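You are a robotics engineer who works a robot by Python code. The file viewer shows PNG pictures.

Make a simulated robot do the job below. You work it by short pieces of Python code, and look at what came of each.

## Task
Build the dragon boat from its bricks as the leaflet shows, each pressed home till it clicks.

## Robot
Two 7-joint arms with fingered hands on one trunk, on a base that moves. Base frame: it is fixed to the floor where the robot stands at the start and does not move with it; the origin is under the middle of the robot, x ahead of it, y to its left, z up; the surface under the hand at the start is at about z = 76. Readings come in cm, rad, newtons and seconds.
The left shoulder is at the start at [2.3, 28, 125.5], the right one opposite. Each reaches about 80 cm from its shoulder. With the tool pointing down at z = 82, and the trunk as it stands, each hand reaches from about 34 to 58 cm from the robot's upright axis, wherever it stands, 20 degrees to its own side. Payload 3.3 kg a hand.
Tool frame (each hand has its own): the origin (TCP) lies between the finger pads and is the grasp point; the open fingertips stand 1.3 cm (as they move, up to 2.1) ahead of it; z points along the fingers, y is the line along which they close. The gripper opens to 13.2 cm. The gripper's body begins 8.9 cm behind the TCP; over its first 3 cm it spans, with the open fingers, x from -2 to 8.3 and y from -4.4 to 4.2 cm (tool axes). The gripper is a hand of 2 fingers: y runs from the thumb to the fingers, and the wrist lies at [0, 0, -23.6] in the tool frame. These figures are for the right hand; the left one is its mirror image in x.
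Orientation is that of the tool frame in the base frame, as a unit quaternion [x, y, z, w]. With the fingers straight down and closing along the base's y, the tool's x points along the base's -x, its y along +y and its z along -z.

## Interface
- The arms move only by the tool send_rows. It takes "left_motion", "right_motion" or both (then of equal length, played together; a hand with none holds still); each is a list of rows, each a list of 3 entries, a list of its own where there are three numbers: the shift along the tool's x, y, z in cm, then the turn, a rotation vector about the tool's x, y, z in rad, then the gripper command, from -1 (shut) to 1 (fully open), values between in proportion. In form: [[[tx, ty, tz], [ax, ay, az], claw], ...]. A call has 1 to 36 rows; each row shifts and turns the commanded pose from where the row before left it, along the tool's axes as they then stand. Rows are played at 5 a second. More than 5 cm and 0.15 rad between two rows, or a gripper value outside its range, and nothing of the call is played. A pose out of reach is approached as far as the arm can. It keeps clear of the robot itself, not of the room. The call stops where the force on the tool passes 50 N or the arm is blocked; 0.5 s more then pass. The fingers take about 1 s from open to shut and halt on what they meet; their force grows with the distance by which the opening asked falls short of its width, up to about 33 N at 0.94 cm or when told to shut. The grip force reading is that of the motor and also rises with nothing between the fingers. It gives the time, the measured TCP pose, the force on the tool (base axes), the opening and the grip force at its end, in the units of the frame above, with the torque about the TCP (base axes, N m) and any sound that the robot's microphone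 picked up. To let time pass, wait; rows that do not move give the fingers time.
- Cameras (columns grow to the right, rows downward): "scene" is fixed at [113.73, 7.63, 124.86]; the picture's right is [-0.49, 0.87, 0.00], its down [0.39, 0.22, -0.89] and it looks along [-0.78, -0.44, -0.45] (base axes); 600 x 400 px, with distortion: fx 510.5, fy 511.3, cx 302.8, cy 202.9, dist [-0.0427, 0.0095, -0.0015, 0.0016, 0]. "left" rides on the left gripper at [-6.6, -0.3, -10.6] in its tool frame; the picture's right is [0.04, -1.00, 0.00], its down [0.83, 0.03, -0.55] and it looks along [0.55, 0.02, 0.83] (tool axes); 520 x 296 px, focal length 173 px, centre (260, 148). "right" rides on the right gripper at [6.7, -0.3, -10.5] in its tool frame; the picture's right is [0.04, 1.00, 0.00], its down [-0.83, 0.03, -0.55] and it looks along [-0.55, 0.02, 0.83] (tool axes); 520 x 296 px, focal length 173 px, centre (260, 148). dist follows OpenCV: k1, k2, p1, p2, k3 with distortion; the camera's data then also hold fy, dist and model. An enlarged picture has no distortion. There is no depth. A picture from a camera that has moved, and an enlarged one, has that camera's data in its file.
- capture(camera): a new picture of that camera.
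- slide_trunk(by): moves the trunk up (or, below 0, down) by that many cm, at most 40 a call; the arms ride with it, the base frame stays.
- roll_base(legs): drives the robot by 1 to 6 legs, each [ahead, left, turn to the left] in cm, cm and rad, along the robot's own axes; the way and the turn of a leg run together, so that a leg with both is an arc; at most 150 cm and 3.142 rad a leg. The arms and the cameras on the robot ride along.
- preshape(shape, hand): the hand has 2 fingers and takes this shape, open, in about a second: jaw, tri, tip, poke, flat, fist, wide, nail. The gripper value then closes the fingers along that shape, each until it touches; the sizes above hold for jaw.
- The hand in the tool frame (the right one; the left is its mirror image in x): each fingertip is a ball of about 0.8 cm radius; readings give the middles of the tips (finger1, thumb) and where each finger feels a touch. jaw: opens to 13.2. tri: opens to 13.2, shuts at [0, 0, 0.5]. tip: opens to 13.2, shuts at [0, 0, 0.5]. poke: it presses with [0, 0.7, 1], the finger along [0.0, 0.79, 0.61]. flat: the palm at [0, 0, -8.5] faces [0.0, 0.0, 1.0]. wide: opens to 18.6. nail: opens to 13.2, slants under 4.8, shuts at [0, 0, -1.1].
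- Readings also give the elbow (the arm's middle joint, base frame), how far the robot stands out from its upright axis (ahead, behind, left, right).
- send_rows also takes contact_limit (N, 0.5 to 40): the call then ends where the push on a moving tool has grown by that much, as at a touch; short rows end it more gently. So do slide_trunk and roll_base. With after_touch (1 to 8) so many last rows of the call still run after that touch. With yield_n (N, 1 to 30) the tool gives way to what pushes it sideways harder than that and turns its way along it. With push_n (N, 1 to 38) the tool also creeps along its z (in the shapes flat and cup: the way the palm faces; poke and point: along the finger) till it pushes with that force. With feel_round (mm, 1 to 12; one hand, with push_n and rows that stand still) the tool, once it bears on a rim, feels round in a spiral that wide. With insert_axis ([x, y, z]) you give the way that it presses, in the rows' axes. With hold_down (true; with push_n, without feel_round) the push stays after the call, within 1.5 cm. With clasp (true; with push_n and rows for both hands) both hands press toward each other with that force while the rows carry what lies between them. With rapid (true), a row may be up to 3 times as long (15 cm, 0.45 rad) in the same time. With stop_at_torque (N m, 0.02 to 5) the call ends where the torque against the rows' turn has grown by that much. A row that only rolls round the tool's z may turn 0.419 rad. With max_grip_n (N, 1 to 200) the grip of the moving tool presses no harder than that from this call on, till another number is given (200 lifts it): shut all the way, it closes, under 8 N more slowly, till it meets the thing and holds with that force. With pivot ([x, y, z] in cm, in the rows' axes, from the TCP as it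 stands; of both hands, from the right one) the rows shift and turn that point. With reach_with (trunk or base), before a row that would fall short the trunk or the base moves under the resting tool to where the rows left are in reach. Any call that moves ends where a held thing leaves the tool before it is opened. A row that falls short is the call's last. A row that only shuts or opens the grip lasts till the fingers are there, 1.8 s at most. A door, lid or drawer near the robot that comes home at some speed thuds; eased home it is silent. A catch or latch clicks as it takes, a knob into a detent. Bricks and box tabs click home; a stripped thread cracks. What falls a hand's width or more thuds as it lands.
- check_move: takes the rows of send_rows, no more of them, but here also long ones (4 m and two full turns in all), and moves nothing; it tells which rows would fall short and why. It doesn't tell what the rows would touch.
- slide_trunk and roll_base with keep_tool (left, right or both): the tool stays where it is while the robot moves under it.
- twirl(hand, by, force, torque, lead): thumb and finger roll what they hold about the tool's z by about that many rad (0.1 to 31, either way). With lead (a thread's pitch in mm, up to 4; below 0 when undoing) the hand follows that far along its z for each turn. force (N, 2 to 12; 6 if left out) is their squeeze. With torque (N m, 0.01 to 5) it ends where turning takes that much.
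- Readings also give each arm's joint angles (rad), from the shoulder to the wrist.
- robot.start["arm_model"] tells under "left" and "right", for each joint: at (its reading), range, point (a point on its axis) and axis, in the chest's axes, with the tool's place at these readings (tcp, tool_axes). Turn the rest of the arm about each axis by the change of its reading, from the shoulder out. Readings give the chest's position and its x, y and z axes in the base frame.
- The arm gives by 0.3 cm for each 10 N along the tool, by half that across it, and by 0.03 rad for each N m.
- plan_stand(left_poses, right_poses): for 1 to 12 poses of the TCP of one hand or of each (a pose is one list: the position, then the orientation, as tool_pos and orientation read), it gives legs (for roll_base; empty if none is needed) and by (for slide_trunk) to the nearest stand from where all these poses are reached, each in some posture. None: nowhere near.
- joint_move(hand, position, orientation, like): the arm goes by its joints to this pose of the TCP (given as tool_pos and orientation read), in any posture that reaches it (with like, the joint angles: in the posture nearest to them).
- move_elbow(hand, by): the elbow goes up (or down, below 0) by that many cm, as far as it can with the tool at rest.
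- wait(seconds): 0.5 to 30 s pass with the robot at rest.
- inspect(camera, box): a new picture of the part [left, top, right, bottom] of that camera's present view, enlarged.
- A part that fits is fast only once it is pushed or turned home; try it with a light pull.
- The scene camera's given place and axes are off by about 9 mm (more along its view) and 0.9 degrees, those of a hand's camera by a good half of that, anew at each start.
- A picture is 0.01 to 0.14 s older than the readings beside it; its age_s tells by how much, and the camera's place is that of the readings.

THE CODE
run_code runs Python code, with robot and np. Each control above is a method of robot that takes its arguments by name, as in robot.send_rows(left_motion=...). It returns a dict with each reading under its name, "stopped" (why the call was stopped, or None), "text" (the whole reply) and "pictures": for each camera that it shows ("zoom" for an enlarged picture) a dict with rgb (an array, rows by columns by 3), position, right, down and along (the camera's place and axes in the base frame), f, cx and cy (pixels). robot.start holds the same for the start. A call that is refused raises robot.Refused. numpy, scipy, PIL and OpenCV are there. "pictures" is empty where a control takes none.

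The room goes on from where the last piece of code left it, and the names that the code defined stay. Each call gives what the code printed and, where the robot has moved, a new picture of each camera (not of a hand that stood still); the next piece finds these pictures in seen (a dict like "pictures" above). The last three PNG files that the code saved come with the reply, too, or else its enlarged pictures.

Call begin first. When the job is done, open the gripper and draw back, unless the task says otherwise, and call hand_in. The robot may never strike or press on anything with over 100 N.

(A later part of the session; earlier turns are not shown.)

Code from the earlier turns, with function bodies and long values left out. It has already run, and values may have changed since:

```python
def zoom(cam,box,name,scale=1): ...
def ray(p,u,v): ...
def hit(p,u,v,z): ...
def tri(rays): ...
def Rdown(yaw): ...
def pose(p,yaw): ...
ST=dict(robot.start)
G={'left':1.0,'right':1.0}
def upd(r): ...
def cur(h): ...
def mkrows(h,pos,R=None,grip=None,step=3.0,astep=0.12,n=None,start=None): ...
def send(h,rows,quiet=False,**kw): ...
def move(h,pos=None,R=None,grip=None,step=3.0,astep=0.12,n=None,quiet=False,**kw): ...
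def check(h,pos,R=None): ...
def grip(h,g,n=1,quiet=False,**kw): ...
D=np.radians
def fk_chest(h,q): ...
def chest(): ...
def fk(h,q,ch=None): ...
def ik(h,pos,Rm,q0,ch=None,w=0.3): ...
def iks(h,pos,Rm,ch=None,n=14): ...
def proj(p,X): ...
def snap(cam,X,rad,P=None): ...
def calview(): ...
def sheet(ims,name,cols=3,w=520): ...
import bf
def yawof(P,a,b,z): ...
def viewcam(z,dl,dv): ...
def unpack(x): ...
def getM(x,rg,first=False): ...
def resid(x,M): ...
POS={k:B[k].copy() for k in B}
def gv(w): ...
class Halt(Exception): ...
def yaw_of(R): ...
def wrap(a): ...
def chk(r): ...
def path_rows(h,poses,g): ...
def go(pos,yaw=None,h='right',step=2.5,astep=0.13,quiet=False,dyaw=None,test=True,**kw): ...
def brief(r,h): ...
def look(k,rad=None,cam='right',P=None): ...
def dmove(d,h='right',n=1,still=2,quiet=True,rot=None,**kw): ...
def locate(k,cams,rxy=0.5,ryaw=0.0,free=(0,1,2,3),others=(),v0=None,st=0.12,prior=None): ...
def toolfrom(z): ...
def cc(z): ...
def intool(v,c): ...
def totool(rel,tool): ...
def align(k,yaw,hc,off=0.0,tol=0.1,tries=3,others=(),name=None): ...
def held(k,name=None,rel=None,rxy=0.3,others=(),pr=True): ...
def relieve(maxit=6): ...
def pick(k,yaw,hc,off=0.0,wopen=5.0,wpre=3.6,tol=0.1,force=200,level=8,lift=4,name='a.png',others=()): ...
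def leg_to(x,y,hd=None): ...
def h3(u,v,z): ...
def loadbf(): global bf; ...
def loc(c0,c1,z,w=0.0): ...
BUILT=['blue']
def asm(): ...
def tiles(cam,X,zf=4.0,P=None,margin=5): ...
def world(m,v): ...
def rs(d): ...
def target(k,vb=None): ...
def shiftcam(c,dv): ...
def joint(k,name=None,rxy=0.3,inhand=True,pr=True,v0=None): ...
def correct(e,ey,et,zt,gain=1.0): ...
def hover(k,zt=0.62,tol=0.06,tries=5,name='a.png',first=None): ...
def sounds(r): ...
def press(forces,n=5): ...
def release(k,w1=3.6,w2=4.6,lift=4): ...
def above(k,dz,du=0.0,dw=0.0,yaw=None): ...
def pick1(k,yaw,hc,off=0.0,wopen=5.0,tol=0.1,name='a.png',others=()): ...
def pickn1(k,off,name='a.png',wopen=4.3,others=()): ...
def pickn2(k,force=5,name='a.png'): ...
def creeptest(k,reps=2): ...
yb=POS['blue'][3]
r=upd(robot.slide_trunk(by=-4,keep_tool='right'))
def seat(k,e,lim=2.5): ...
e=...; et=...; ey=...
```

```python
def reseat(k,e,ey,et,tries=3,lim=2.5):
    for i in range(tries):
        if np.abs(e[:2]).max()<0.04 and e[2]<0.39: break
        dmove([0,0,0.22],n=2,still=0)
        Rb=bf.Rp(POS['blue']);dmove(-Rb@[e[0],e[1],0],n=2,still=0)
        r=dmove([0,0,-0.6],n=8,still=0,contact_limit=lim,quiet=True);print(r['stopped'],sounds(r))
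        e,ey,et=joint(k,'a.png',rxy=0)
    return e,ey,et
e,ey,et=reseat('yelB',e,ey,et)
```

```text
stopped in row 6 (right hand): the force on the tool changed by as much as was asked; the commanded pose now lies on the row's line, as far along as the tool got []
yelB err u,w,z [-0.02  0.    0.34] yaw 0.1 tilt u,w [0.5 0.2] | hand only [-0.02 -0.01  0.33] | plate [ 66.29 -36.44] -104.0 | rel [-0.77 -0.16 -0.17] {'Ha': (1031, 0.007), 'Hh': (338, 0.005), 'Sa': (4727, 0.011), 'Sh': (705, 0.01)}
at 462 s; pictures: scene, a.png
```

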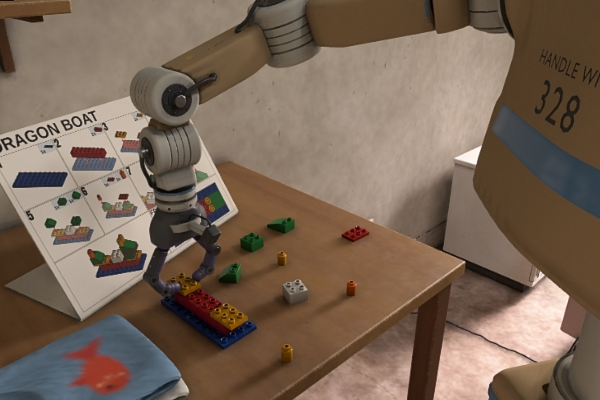

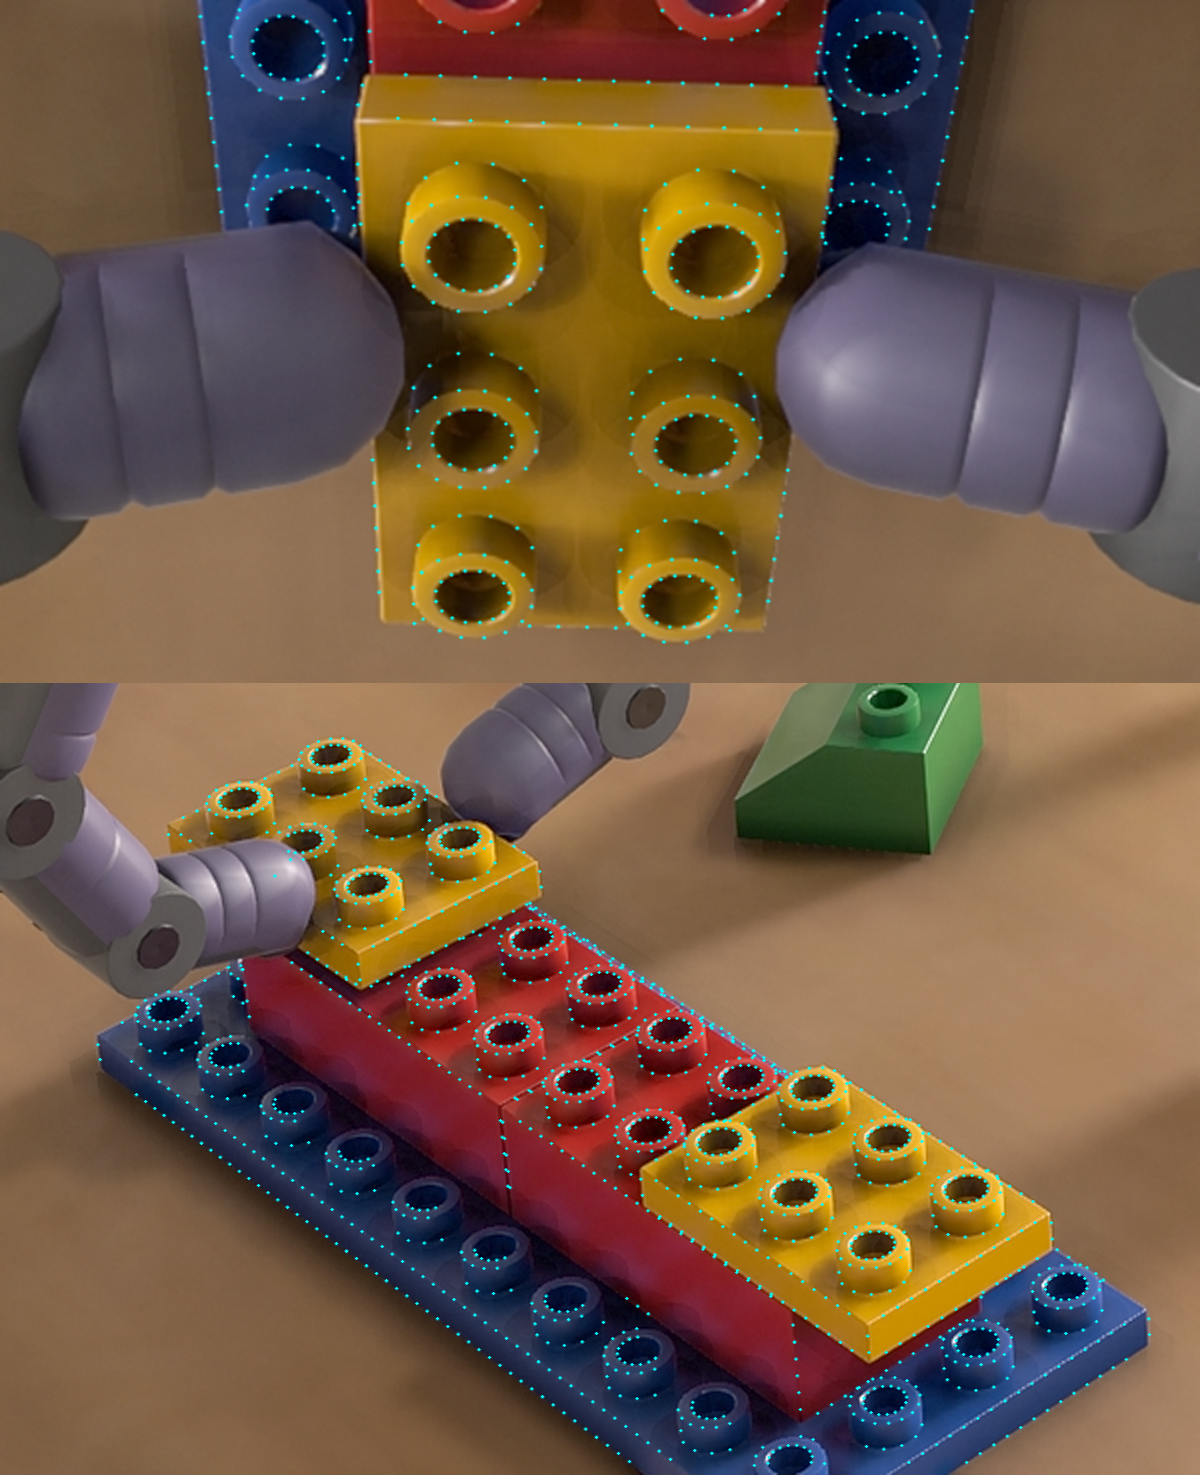

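```python
def pressn(forces=(12,14,17)):
    r=send('right',[[[0,0,0],[0,0,0],-1]]*4,push_n=4,max_grip_n=8)
    if not sounds(r): r=send('right',[[[0,0,0],[0,0,0],-1]]*5,push_n=8,max_grip_n=16)
    if not sounds(r): r=press(forces)
    else: print('SOUND',sounds(r))
    return r
r=pressn()
e,ey,et=joint('yelB','a.png',rxy=0)
```

```text
r t 462.8 [ 65.42 -41.    78.88] yaw -103.81 tilt [-0.7  0. ] F [0.1, -0.1, 4.0] w 2.47 gf 8.1  {'right_mean force': [0.02, -0.25, 3.53], 'right_touch': [[-0.07, 1.45, -0.38], [-0.01, -1.72, -0.39]]}
r t 464.0 [ 65.43 -41.01  78.83] yaw -103.81 tilt [-0.7  0. ] F [-0.6, 1.1, 7.6] w 2.44 gf 15.7  {'right_mean force': [-0.43, 0.95, 6.99], 'right_touch': [[-0.01, 1.49, -0.47], [-0.02, -1.69, -0.46]]}
r t 465.2 [ 65.35 -40.99  78.57] yaw -103.81 tilt [-0.7  0. ] F [-1.5, 0.9, 12.1] w 2.46 gf 16.1  {'right_mean force': [-1.39, 1.5, 8.35], 'right_touch': [[0.02, 1.43, -0.39], [0.04, -1.72, -0.39]], 'heard': 'click'}
SOUND ['heard: click']
yelB err u,w,z [-0.02  0.01  0.03] yaw -0.0 tilt u,w [0.3 0.1] | hand only [-0.01 -0.01 -0.01] | plate [ 66.31 -36.43] -103.9 | rel [-0.76 -0.11 -0.18] {'Ha': (990, 0.007), 'Hh': (356, 0.006), 'Sa': (4615, 0.011), 'Sh': (759, 0.009)}
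at 465 s; pictures: scene, right, a.png
```

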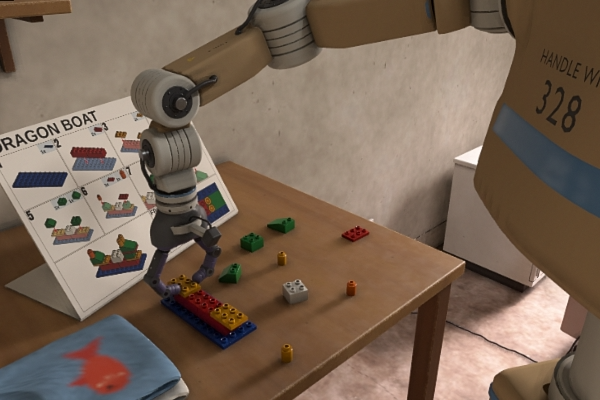

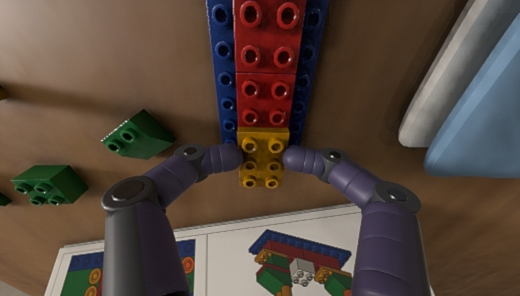

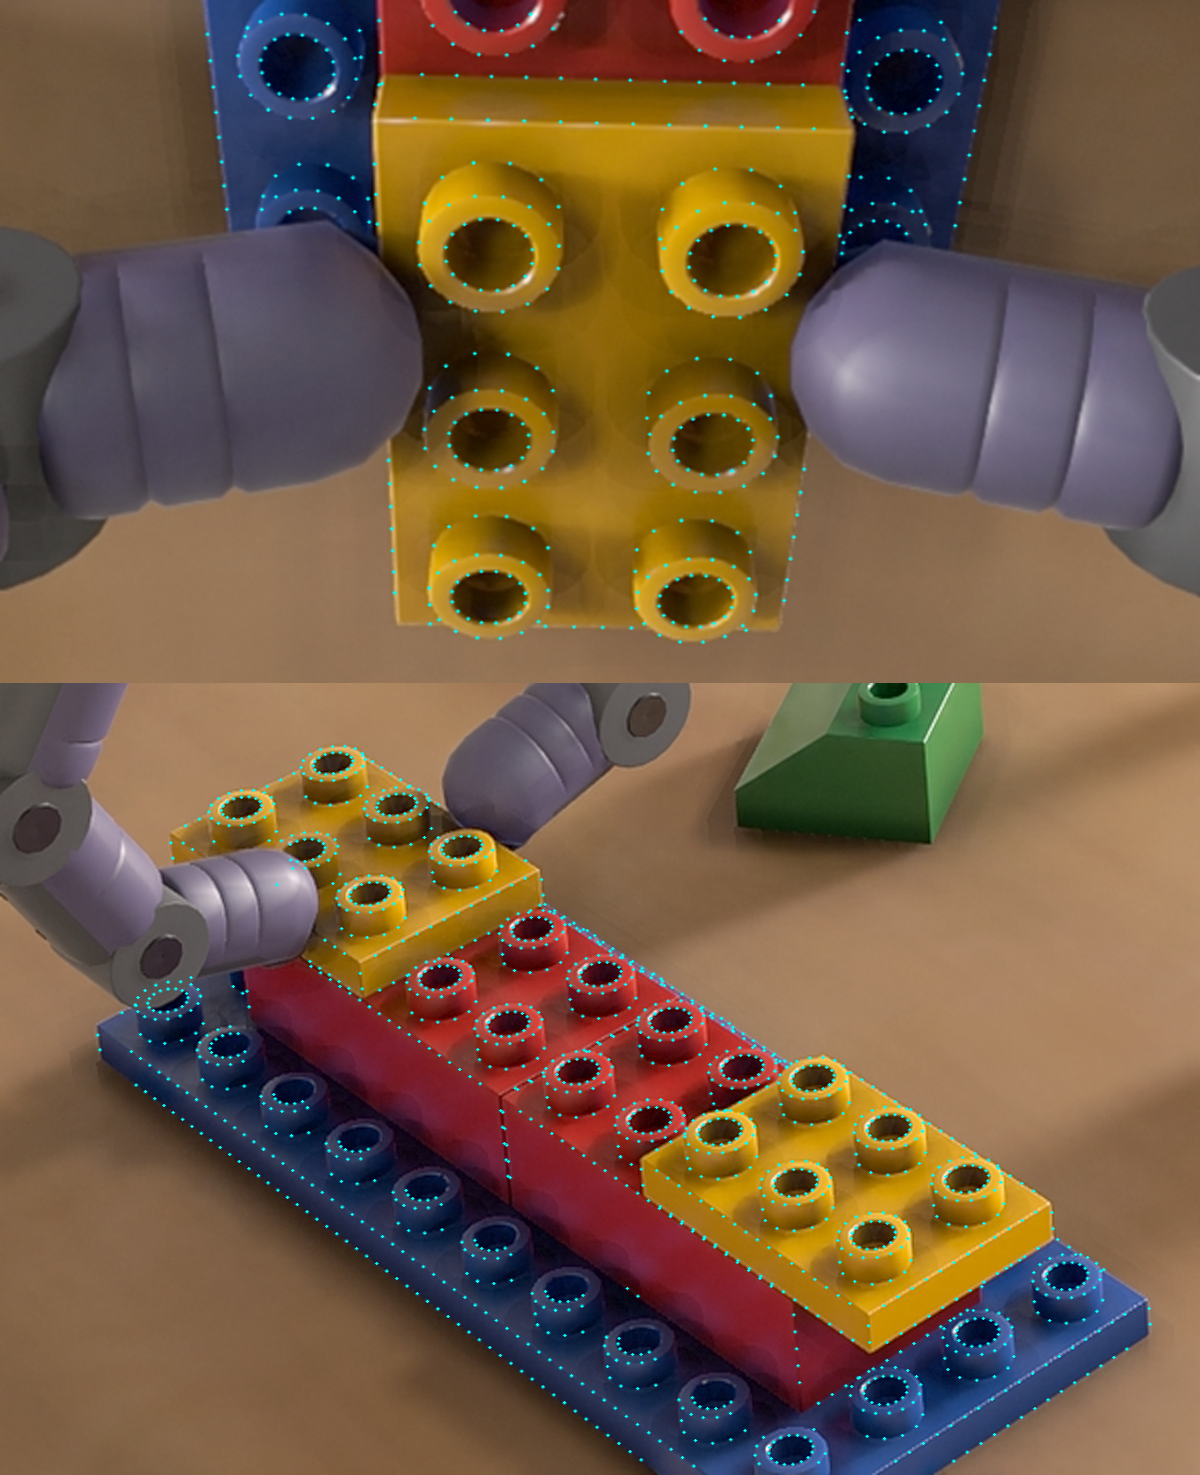

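```python
release('yelB',3.6,4.3)
e=joint('yelB',None,inhand=False)
BUILT.append('yelB')
go([59,-31,85],D(-120),quiet=True)
r=upd(robot.preshape(shape='jaw',hand='right'));G['right']=1.0
grip('right',gv(5.0),max_grip_n=200);grip('right',gv(5.0),2)
POS['white'][3]=wrap(POS['white'][3]-np.pi)
v,c=pick('white',POS['white'][3],1.25,level=0)
```

```text
relieved, Fz -0.65
r t 472.2 [ 65.27 -41.17  82.63] yaw -103.81 tilt [-0.7  0. ] F [-0.2, -0.1, 0.4] w 4.05 gf 0.1  {'right_mean force': [-0.24, 0.39, 0.56]}
yelB err u,w,z [-0.02  0.    0.02] yaw -0.1 tilt u,w [ 0.2 -0. ] | hand only [-0.02 -0.01  0.01] | plate [ 66.25 -36.51] -103.9 | rel  {'Ha': (972, 0.008), 'Hh': (301, 0.007), 'Sa': (4825, 0.011), 'Sh': (952, 0.009)}
r t 476.6 [ 58.95 -31.1   84.89] yaw -120.00 tilt [-0.2  0.4] F [-0.3, -0.1, 0.2] w 4.92 gf 0.1  {'right_mean force': [0.17, 0.05, 0.12]}
  tips [[-0.01, 3.22, 0.5], [0.01, -3.4, 0.5]]
r t 477.0 [ 58.94 -31.1   84.89] yaw -120.00 tilt [-0.2  0.4] F [-0.5, -0.1, -0.1] w 4.99 gf 0.0  {'right_mean force': [0.1, -0.09, 0.13]}
  tips [[-0.06, 3.26, 0.56], [-0.01, -3.28, 0.58]]
white [ 55.54 -26.91  76.23] [-126.5    0.     0. ] {'n': 219, 'med': 0.0053}
   err [-0.1  -0.27 -0.46] [-0.1  0.4  0.1]
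white [ 55.51 -26.79  76.11] [-126.7    0.     0. ] {'n': 215, 'med': 0.0059}
   err [0.04 0.08 0.01] [ 0.  -0.1  0. ]
white [ 55.51 -26.79  76.11] [-126.7    0.     0. ] {'n': 219, 'med': 0.0053}
   err [ 0.04  0.08 -2.34] [ 0.  -0.1  0. ]
white [ 55.42 -26.91  76.21] [-126.6    0.     0. ] {'n': 218, 'med': 0.0058}
   err [ 0.05  0.05 -0.09] [ 0.  -0.1 -0.1]
white held [ 55.43 -26.93  76.24] [-126.7   -0.     0.3] in tool [0.07 0.01 1.83] [-0.1 -0.2 -0.1] {'n': 209, 'med': 0.0055}
r t 484.7 [ 55.44 -26.89  77.95] yaw -126.61 tilt [-0.1  0.2] F [1.3, 0.6, -0.1] w 2.72 gf 32.7  {'right_mean force': [0.03, -0.05, 0.19], 'right_touch': [[0.04, 1.66, 0.5], [0.02, -1.54, 0.41]]}
  tips [[0.1, 2.11, 0.59], [-0.04, -1.97, 0.41]]
white held [ 55.47 -26.95  76.33] [-126.8    0.6    1.2] in tool [0.07 0.05 1.74] [-0.2 -1.3 -0.1] {'n': 205, 'med': 0.0059}
r t 486.5 [ 55.43 -26.77  82.07] yaw -126.61 tilt [-0.1  0.2] F [-0.3, 0.1, 0.8] w 2.72 gf 32.8  {'right_mean force': [0.11, 0.1, -0.28], 'right_touch': [[-0.02, 1.69, 0.51], [0.02, -1.44, 0.44]]}
white held [ 55.45 -26.76  80.25] [-126.8    0.7    1.2] in tool [0.07 0.04 1.75] [-0.2 -1.4 -0.1] {'n': 206, 'med': 0.0045}
at 487 s; pictures: scene, right, a.png
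```

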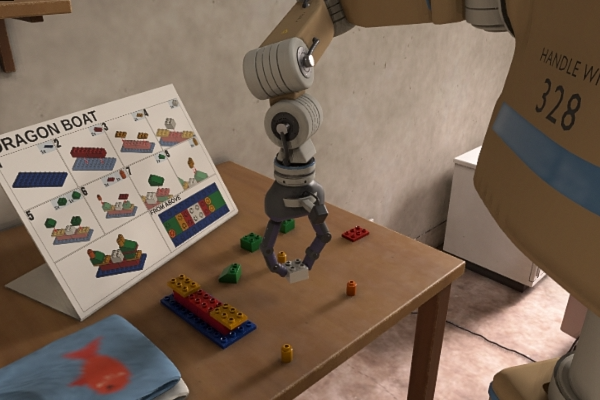

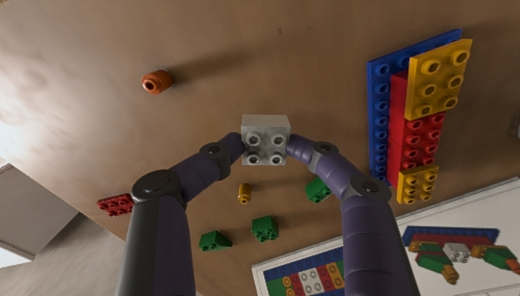

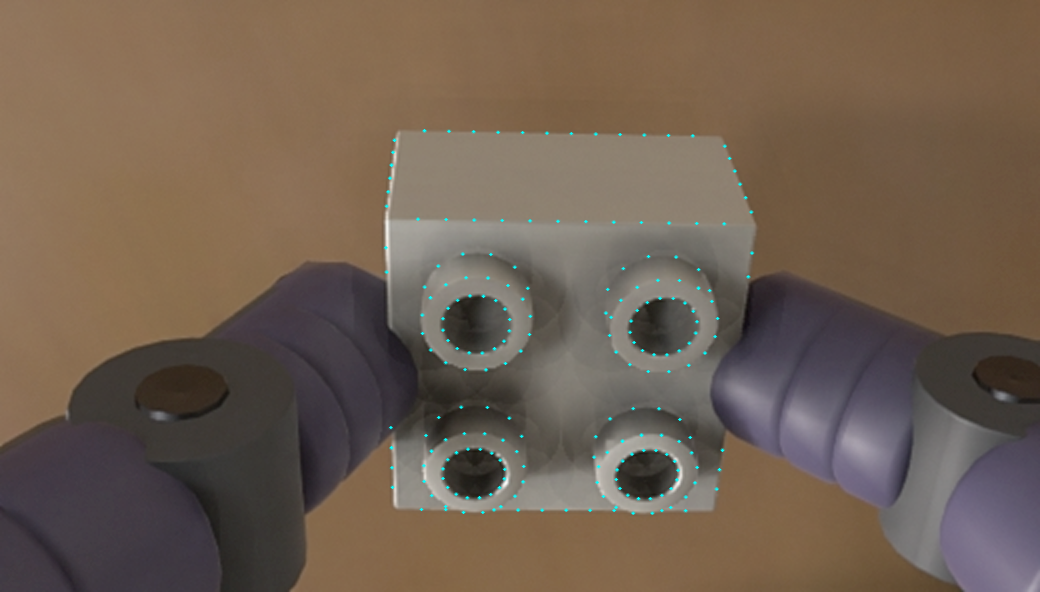

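```python
def place(k,via=None,h=2.4,tries=3,lim=3.0,yaw=None):
    yb=POS['blue'][3] if yaw is None else yaw
    tp=above(k,h+1.2,yaw=yb);p=cur('right')[0]
    if p[2]<tp[2]: go([p[0],p[1],tp[2]],quiet=True)
    if via is not None: go(via[0],via[1],quiet=True)
    go(tp,yb,step=2.0);dmove([0,0,-1.2],n=6)
    e,ey,et=joint(k,'a.png')
    if np.abs(et).max()>D(3.5) or np.abs(e[:2]).max()>0.7: raise Halt('check')
    e,ey,et=hover(k,tries=tries,tol=0.07,first=(e,ey,et))
    if np.abs(e[:2]).max()>0.16: raise Halt('not aligned')
    e,ey,et=seat(k,e,lim)
    return reseat(k,e,ey,et,lim=lim)
e,ey,et=place('white')
```

```text
r t 489.4 [ 66.43 -36.64  84.23] yaw -103.97 tilt [ 0.1 -0.3] F [0.1, 0.2, -0.3] w 2.72 gf 33.3  {'right_touch': [[0.01, 1.79, 0.46], [-0.02, -1.52, 0.4]]}
white err u,w,z [0.1  0.16 2.44] yaw 0.4 tilt u,w [-0.6 -0.1] | hand only [0.1  0.14 2.45] | plate [ 66.25 -36.51] -103.9 | rel [0.07 0.07 1.75] {'Ha': (1394, 0.01), 'Hh': (243, 0.006), 'Sa': (4714, 0.012), 'Sh': (493, 0.008)}
white err u,w,z [0.05 0.05 0.74] yaw -0.2 tilt u,w [-0.1  0.1] | hand only [0.04 0.03 0.75] | plate [ 66.25 -36.51] -103.9 | rel [0.07 0.06 1.74] {'Ha': (1356, 0.009), 'Hh': (240, 0.006), 'Sa': (4162, 0.011), 'Sh': (744, 0.008)}
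white err u,w,z [0.01 0.08 0.61] yaw -0.2 tilt u,w [-0.1  0.2] | hand only [0.01 0.07 0.61] | plate [ 66.25 -36.51] -103.9 | rel [0.07 0.07 1.75] {'Ha': (1348, 0.009), 'Hh': (240, 0.006), 'Sa': (4142, 0.011), 'Sh': (764, 0.008)}
white err u,w,z [-0.02 -0.03  0.58] yaw -0.2 tilt u,w [-0.1  0.2] | hand only [-0.02 -0.05  0.59] | plate [ 66.25 -36.51] -103.9 | rel [0.07 0.06 1.75] {'Ha': (1360, 0.009), 'Hh': (246, 0.006), 'Sa': (4144, 0.011), 'Sh': (761, 0.008)}
stopped in row 5 (right hand): the force on the tool changed by as much as was asked; the commanded pose now lies on the row's line, as far along as the tool got []
white err u,w,z [-0.01  0.01  0.38] yaw 0.2 tilt u,w [-0.1  0.1] | hand only [-0.01 -0.    0.38] | plate [ 66.13 -36.57] -104.3 | rel [0.07 0.06 1.75] {'Ha': (1341, 0.009), 'Hh': (239, 0.006), 'Sa': (4099, 0.012), 'Sh': (768, 0.008)}
at 497 s; pictures: scene, right, a.png
```

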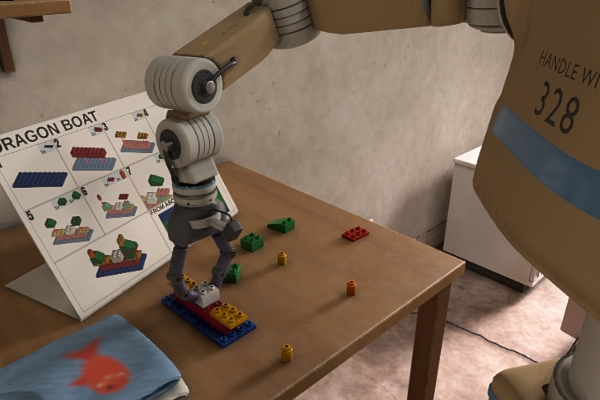

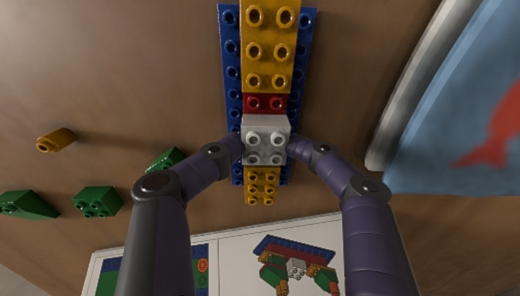

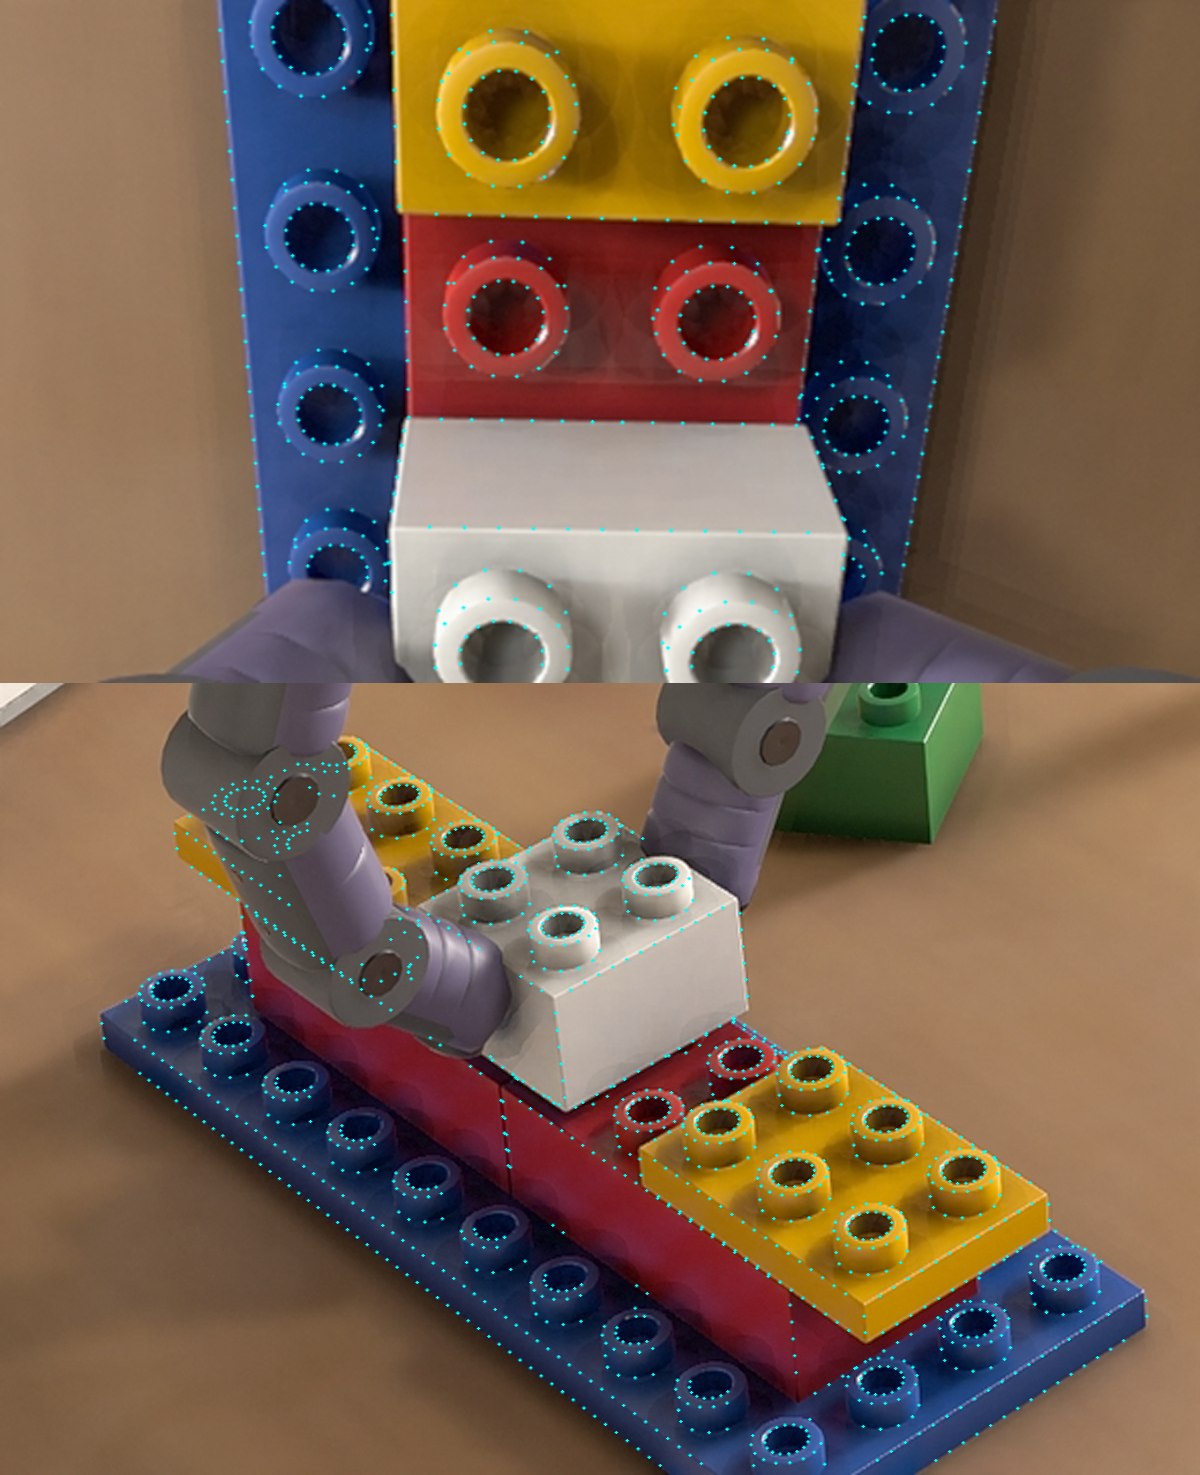

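```python
def finish(k,forces=(8,12,15,19),w1=3.6,w2=4.6,nail=False):
    r=pressn(forces) if nail else press(forces)
    ok=bool(sounds(r))
    e,ey,et=joint(k,'b.png',rxy=0)
    if not ok or abs(e[2])>0.07: raise Halt('no click or not seated')
    release(k,w1,w2)
    e,ey,et=joint(k,'b.png',inhand=False)
    BUILT.append(k)
finish('white')
go([60,-38,85],D(-85),quiet=True)
v,c=pick('slope2',POS['slope2'][3],1.15,off=0.0,level=0)
```

```text
r t 498.0 [ 66.16 -36.54  80.64] yaw -104.54 tilt [ 0.2 -0.7] F [-2.0, -1.1, 9.4] w 2.73 gf 32.5  {'right_mean force': [-1.75, -0.18, 6.39], 'right_touch': [[0.09, 1.69, 0.47], [-0.04, -1.52, 0.48]]}
r t 499.4 [ 66.1  -36.45  80.62] yaw -104.54 tilt [ 0.2 -0.8] F [-2.5, -0.3, 10.0] w 2.73 gf 32.8  {'right_mean force': [-2.42, -0.26, 9.34], 'right_touch': [[0.03, 1.72, 0.35], [0.02, -1.58, 0.42]]}
r t 500.6 [ 66.27 -36.56  80.45] yaw -104.38 tilt [ 0.1 -0.8] F [-4.9, -0.5, 16.8] w 2.79 gf 33.0  {'right_mean force': [-3.19, 0.23, 12.41], 'right_touch': [[0.03, 1.61, 0.41], [-0.02, -1.57, 0.42]], 'heard': 'click'}
SOUND ['heard: click']
white err u,w,z [-0.01  0.02  0.02] yaw 0.3 tilt u,w [ 0.3 -0.3] | hand only [-0.01  0.01  0.01] | plate [ 66.19 -36.55] -104.3 | rel [0.06 0.02 1.62] {'Ha': (1336, 0.009), 'Hh': (231, 0.006), 'Sa': (2107, 0.01), 'Sh': (384, 0.007)}
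  relieved, Fz 1.3
r t 506.0 [ 66.12 -36.54  84.27] yaw -104.54 tilt [-0.1 -0.8] F [-0.2, -0.3, -0.5] w 4.71 gf 0.0  {'right_mean force': [0.33, 0.15, -0.15]}
white err u,w,z [-0.02  0.02  0.02] yaw 0.2 tilt u,w [ 0.4 -0.2] | hand only [-0.03  0.    0.07] | plate [ 66.31 -36.55] -104.3 | rel  {'Ha': (1870, 0.01), 'Hh': (342, 0.007), 'Sa': (2205, 0.011), 'Sh': (431, 0.007)}
slope2 [ 56.25 -39.38  76.08] [-69.4   0.    0. ] {'n': 161, 'med': 0.0103}
   err [ 0.07  0.26 -0.35] [ 0.2 -0.   0.4]
slope2 [ 56.22 -39.43  76.24] [-69.4   0.    0. ] {'n': 161, 'med': 0.0083}
   err [ 0.04  0.08 -0.  ] [-0.2 -0.4  0.1]
slope2 [ 56.22 -39.44  76.23] [-69.4   0.    0. ] {'n': 160, 'med': 0.0091}
   err [ 0.04  0.08 -2.46] [-0.2 -0.4 -0. ]
slope2 [ 56.18 -39.48  76.16] [-69.2   0.    0. ] {'n': 161, 'med': 0.0107}
   err [-0.06 -0.14 -0.16] [-0.   0.3  0.3]
slope2 [ 56.16 -39.42  76.26] [-69.9   0.    0. ] {'n': 161, 'med': 0.0088}
   err [-0.05  0.01  0.14] [ 0.  -0.1 -1. ]
slope2 [ 56.26 -39.34  76.28] [-70.   0.   0.] {'n': 160, 'med': 0.0105}
   err [-0.03 -0.    0.04] [-0.  -0.1  0. ]
slope2 held [ 56.33 -39.31  76.37] [-69.6  -0.9   0.1] in tool [0.01 0.05 1.52] [ 0.3 -0.3 -0.9] {'n': 151, 'med': 0.0066}
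r t 516.4 [ 56.19 -39.36  77.77] yaw -70.05 tilt [-0.   0.2] F [0.1, 0.4, -0.1] w 2.79 gf 33.5  {'right_mean force': [-0.1, -0.15, 0.09], 'right_touch': [[-0.13, 1.73, 0.31], [-0.01, -1.49, 0.47]]}
  tips [[0.01, 2.13, 0.49], [0.05, -1.98, 0.28]]
slope2 held [ 56.35 -39.3   76.46] [-69.8  -1.2   1. ] in tool [0.01 0.07 1.43] [ 0.2 -1.2 -0.9] {'n': 142, 'med': 0.0071}
r t 517.9 [ 56.25 -39.51  81.93] yaw -70.05 tilt [-0.2  0.1] F [0.5, 0.1, -0.3] w 2.79 gf 32.7  {'right_mean force': [-0.24, 0.39, 0.14], 'right_touch': [[-0.01, 1.72, 0.4], [0.04, -1.5, 0.43]]}
slope2 held [ 56.44 -39.4   80.5 ] [-69.9  -1.3   1.4] in tool [-0.    0.06  1.47] [-0.  -1.6 -0.6] {'n': 145, 'med': 0.0077}
at 518 s; pictures: scene, right, b.png, a.png
```

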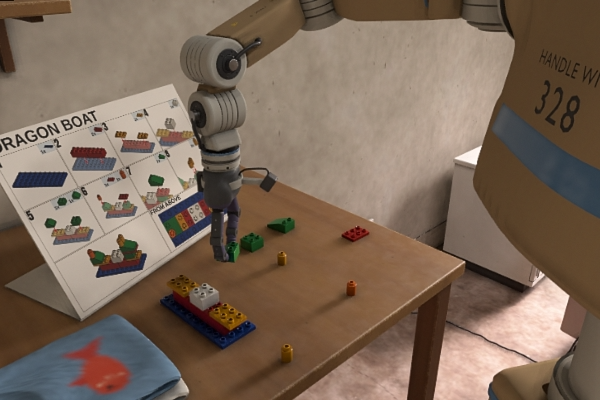

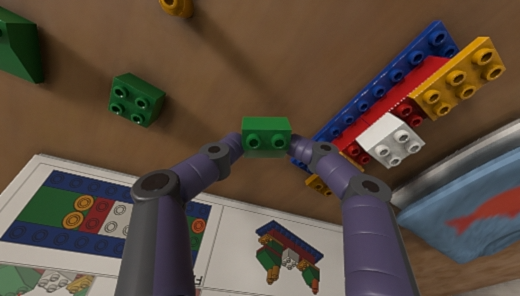

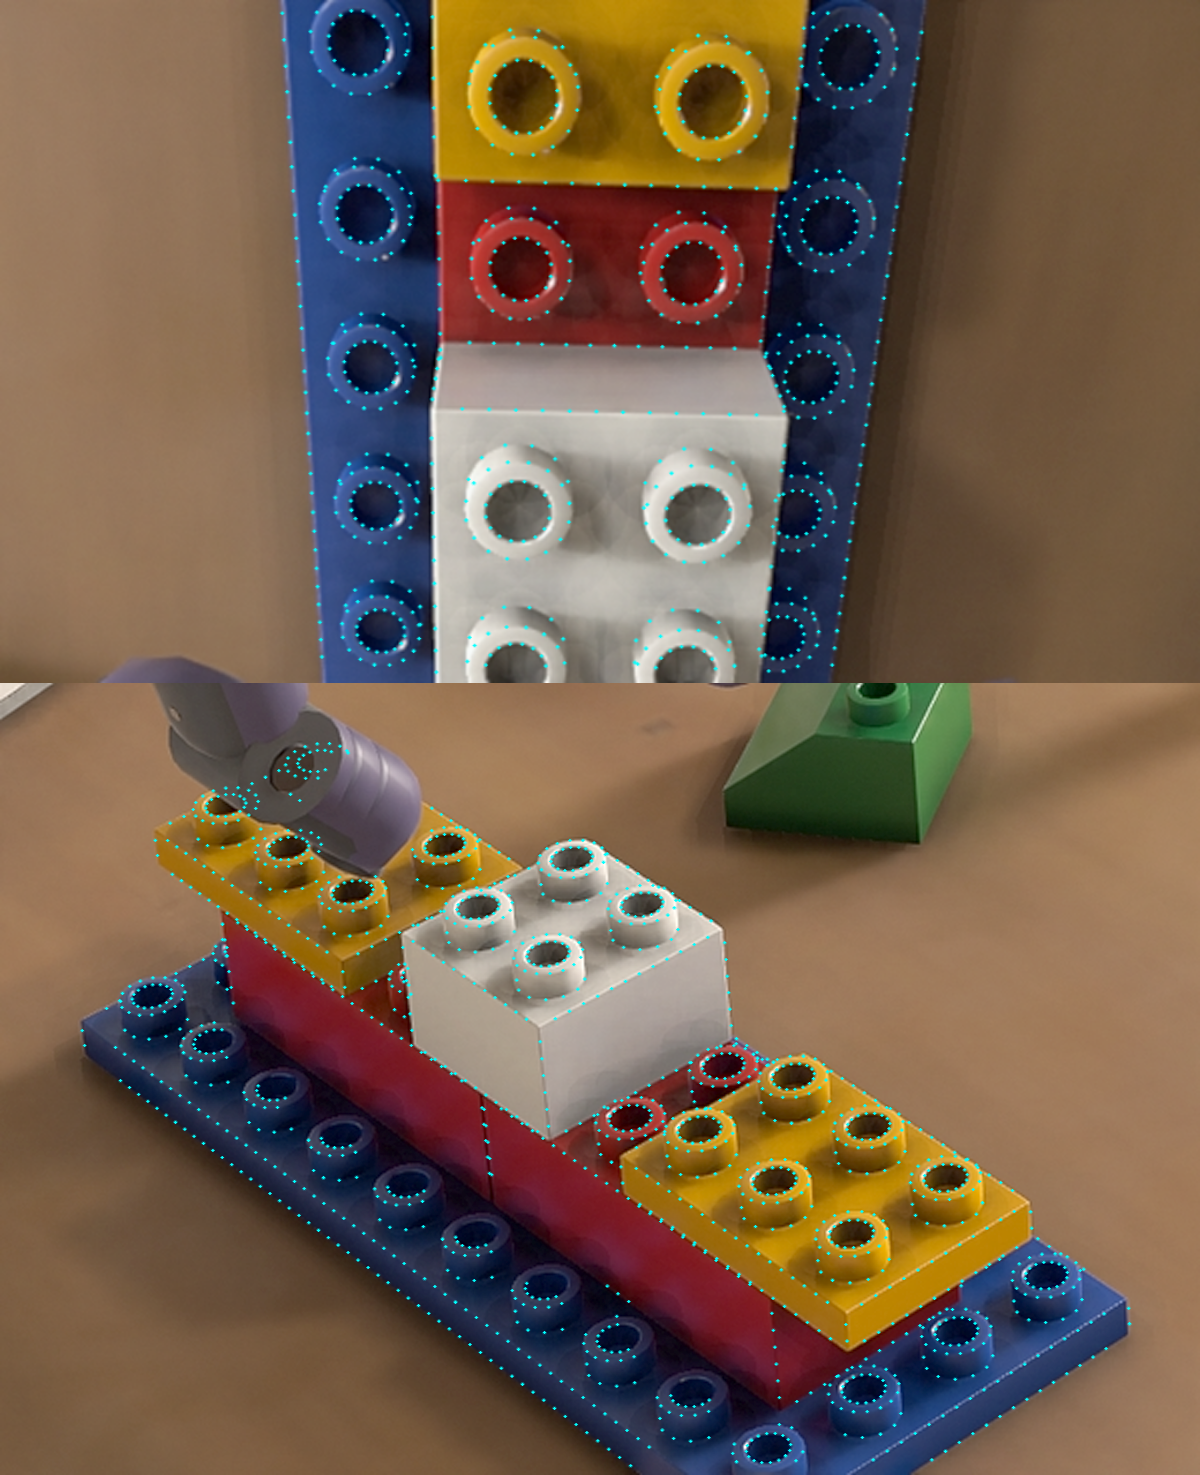

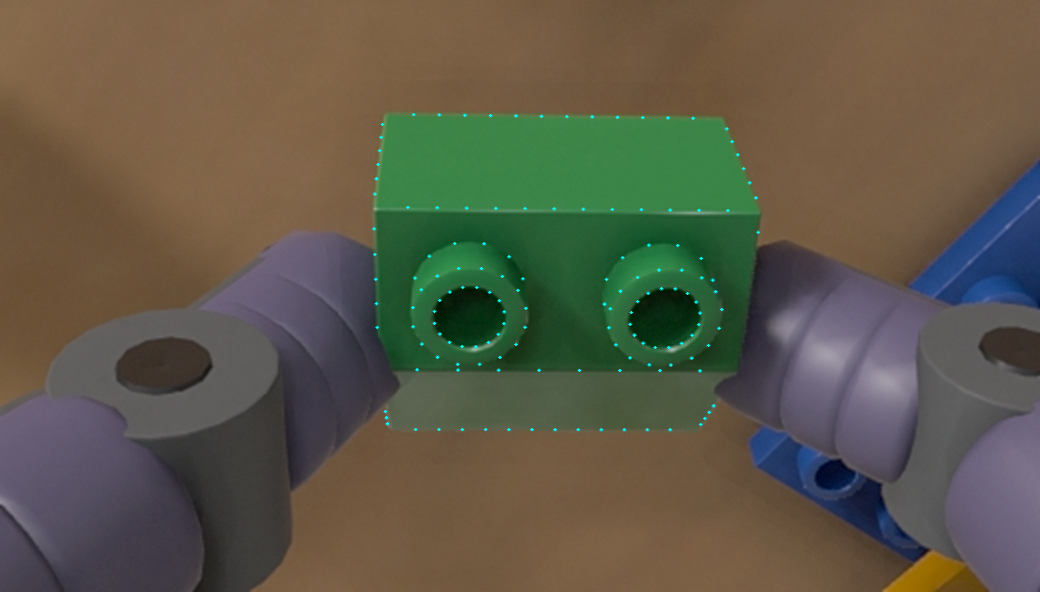

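```python
e,ey,et=place('slope2')
```

```text
r t 520.8 [ 67.7  -30.23  84.49] yaw -104.06 tilt [0.1 0.1] F [0.1, 0.7, 0.5] w 2.79 gf 33.1  {'right_touch': [[-0.03, 1.72, 0.33], [-0.05, -1.48, 0.39]]}
slope2 err u,w,z [ 0.04 -0.11  2.4 ] yaw -0.0 tilt u,w [-1.2 -1.1] | hand only [ 0.04 -0.12  2.44] | plate [ 66.31 -36.55] -104.3 | rel [-0.    0.06  1.43] {'Ha': (969, 0.012), 'Hh': (265, 0.006), 'Sa': (2249, 0.012), 'Sh': (262, 0.01)}
slope2 err u,w,z [-0.14  0.12  0.64] yaw -0.0 tilt u,w [-0.3  0. ] | hand only [-0.14  0.11  0.66] | plate [ 66.31 -36.55] -104.3 | rel [0.01 0.06 1.43] {'Ha': (1185, 0.011), 'Hh': (209, 0.007), 'Sa': (1926, 0.012), 'Sh': (268, 0.01)}
slope2 err u,w,z [0.07 0.01 0.58] yaw 0.0 tilt u,w [-0.4  0.1] | hand only [0.06 0.   0.61] | plate [ 66.31 -36.55] -104.3 | rel [0.   0.06 1.43] {'Ha': (1146, 0.011), 'Hh': (202, 0.006), 'Sa': (1952, 0.012), 'Sh': (269, 0.011)}
stopped in row 6 (right hand): the force on the tool changed by as much as was asked; the commanded pose now lies on the row's line, as far along as the tool got []
slope2 err u,w,z [0.02 0.01 0.33] yaw 0.1 tilt u,w [-0.1 -0.8] | hand only [0.01 0.   0.35] | plate [ 66.26 -36.58] -104.3 | rel [-0.01  0.05  1.42] {'Ha': (1163, 0.01), 'Hh': (194, 0.007), 'Sa': (1936, 0.012), 'Sh': (272, 0.011)}
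at 528 s; pictures: scene, right, a.png
```

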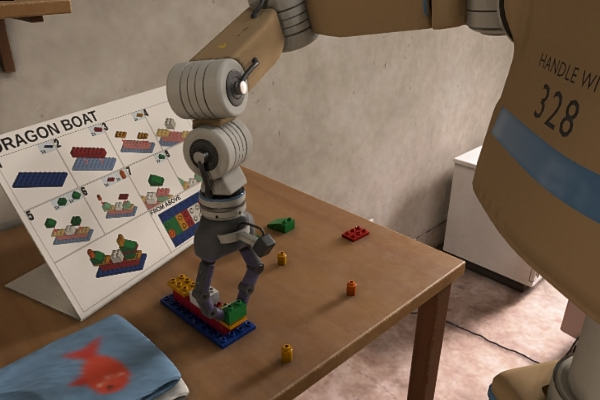

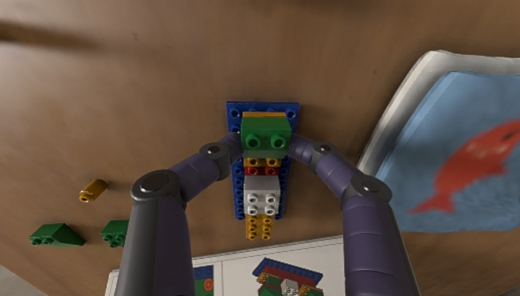

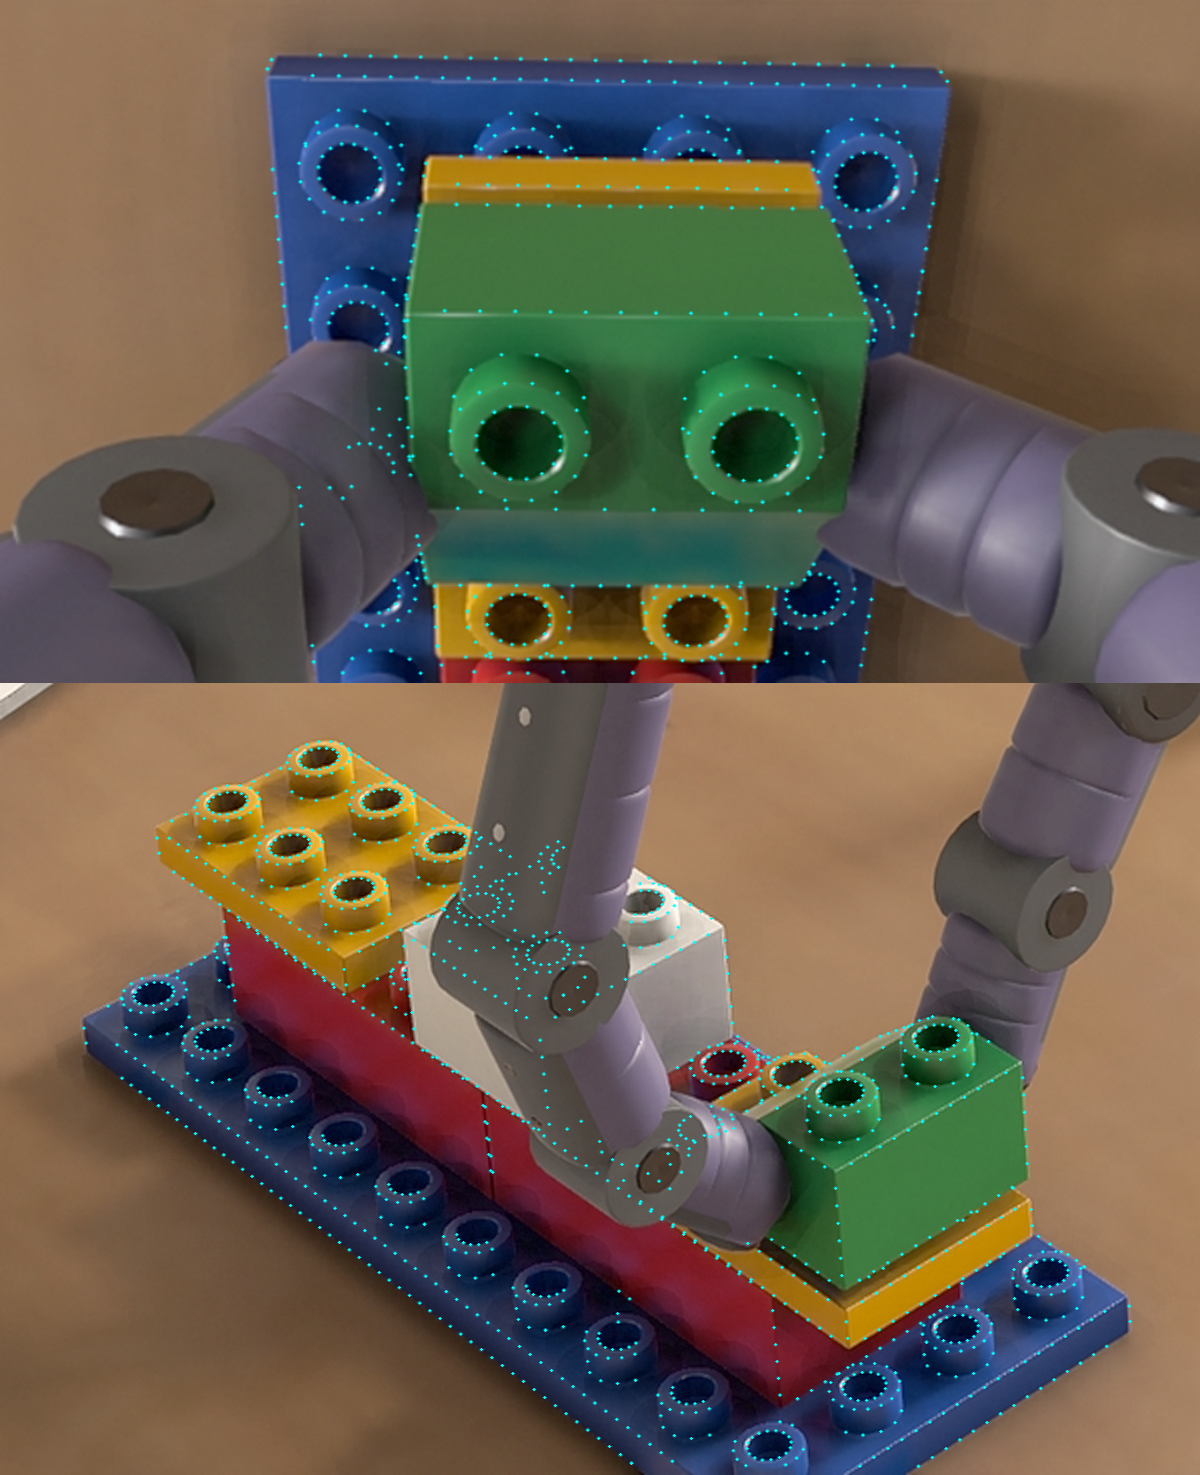

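```python
finish('slope2',(8,11,13,15,18))
POS['green22'][3]=wrap(POS['green22'][3]-np.pi/2);print(np.degrees(POS['green22'][3]))
go([58,-36,86],quiet=True)
v,c=pick('green22',POS['green22'][3],1.25,level=0)
```

```text
r t 528.8 [ 67.94 -30.37  80.96] yaw -104.62 tilt [ 0.9 -1. ] F [-0.7, 1.4, 8.5] w 2.83 gf 33.1  {'right_mean force': [-1.32, 0.06, 6.62], 'right_touch': [[-0.02, 1.75, 0.38], [0.04, -1.52, 0.37]]}
r t 530.0 [ 67.85 -30.37  80.76] yaw -104.62 tilt [ 1.  -1.1] F [-1.4, 0.3, 7.8] w 2.84 gf 32.7  {'right_mean force': [-1.94, 0.32, 7.95], 'right_touch': [[0.03, 1.7, 0.41], [-0.01, -1.52, 0.43]], 'heard': 'click'}
SOUND ['heard: click']
slope2 err u,w,z [0.01 0.01 0.06] yaw 0.1 tilt u,w [0.2 0. ] | hand only [0.01 0.   0.06] | plate [ 66.3 -36.6] -104.5 | rel [0.01 0.04 1.35] {'Ha': (1196, 0.009), 'Hh': (177, 0.005), 'Sa': (1946, 0.011), 'Sh': (273, 0.009)}
  relieved, Fz 0.74
r t 536.8 [ 67.74 -30.44  84.71] yaw -104.62 tilt [ 1.  -1.1] F [0.1, 0.1, -0.4] w 4.79 gf 0.0  {'right_mean force': [-0.04, -0.05, -0.16]}
slope2 err u,w,z [0.03 0.01 0.03] yaw 0.4 tilt u,w [ 0.4 -0.4] | hand only [-0.   -0.01  0.11] | plate [ 66.28 -36.55] -104.5 | rel  {'Ha': (1593, 0.011), 'Hh': (238, 0.009), 'Sa': (2101, 0.012), 'Sh': (308, 0.011)}
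-101.79009742713784
green22 [ 45.67 -42.09  76.24] [-102.1    0.     0. ] {'n': 226, 'med': 0.0055}
   err [-0.22  0.09 -0.47] [-0.1 -0.1 -0.2]
green22 [ 45.69 -42.09  76.16] [-101.9    0.     0. ] {'n': 223, 'med': 0.0063}
   err [ 0.06 -0.03  0.05] [ 0.   0.  -0.2]
green22 [ 45.69 -42.09  76.17] [-101.9    0.     0. ] {'n': 223, 'med': 0.0058}
   err [ 0.06 -0.03 -2.3 ] [ 0.   0.  -0.2]
green22 [ 45.61 -41.98  76.06] [-101.9    0.     0. ] {'n': 223, 'med': 0.0064}
   err [ 0.09 -0.   -0.16] [0.1 0.2 0.4]
green22 [ 45.68 -42.    76.22] [-101.9    0.     0. ] {'n': 223, 'med': 0.0066}
   err [ 0.04 -0.01  0.06] [ 0.2  0.2 -0.1]
green22 held [ 45.7  -42.01  76.29] [-101.8   -0.3   -0.5] in tool [-0.01  0.06  1.61] [ 0.   0.3 -0.1] {'n': 211, 'med': 0.0057}
r t 548.6 [ 45.47 -42.04  77.8 ] yaw -101.77 tilt [-0.2  0. ] F [0.5, 0.3, 0.4] w 2.64 gf 33.2  {'right_mean force': [0.01, 0.13, -0.03], 'right_touch': [[0.02, 1.68, 0.55], [0.0, -1.49, 0.38]]}
  tips [[-0.05, 2.01, 0.55], [-0.07, -1.99, 0.39]]
green22 held [ 45.74 -42.02  76.35] [-101.8   -0.2   -0. ] in tool [-0.02  0.1   1.55] [ 0.  -0.1 -0.1] {'n': 208, 'med': 0.0051}
r t 550.2 [ 45.66 -41.87  81.82] yaw -101.93 tilt [-0.1 -0.1] F [0.0, -0.2, 0.4] w 2.64 gf 33.2  {'right_mean force': [-0.42, 0.11, -0.01], 'right_touch': [[-0.02, 1.66, 0.42], [-0.02, -1.52, 0.43]]}
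green22 held [ 45.64 -42.01  80.34] [-101.9   -0.2    0.4] in tool [-0.02  0.09  1.55] [-0.1 -0.4 -0.1] {'n': 211, 'med': 0.0051}
at 550 s; pictures: scene, right, b.png, a.png
```

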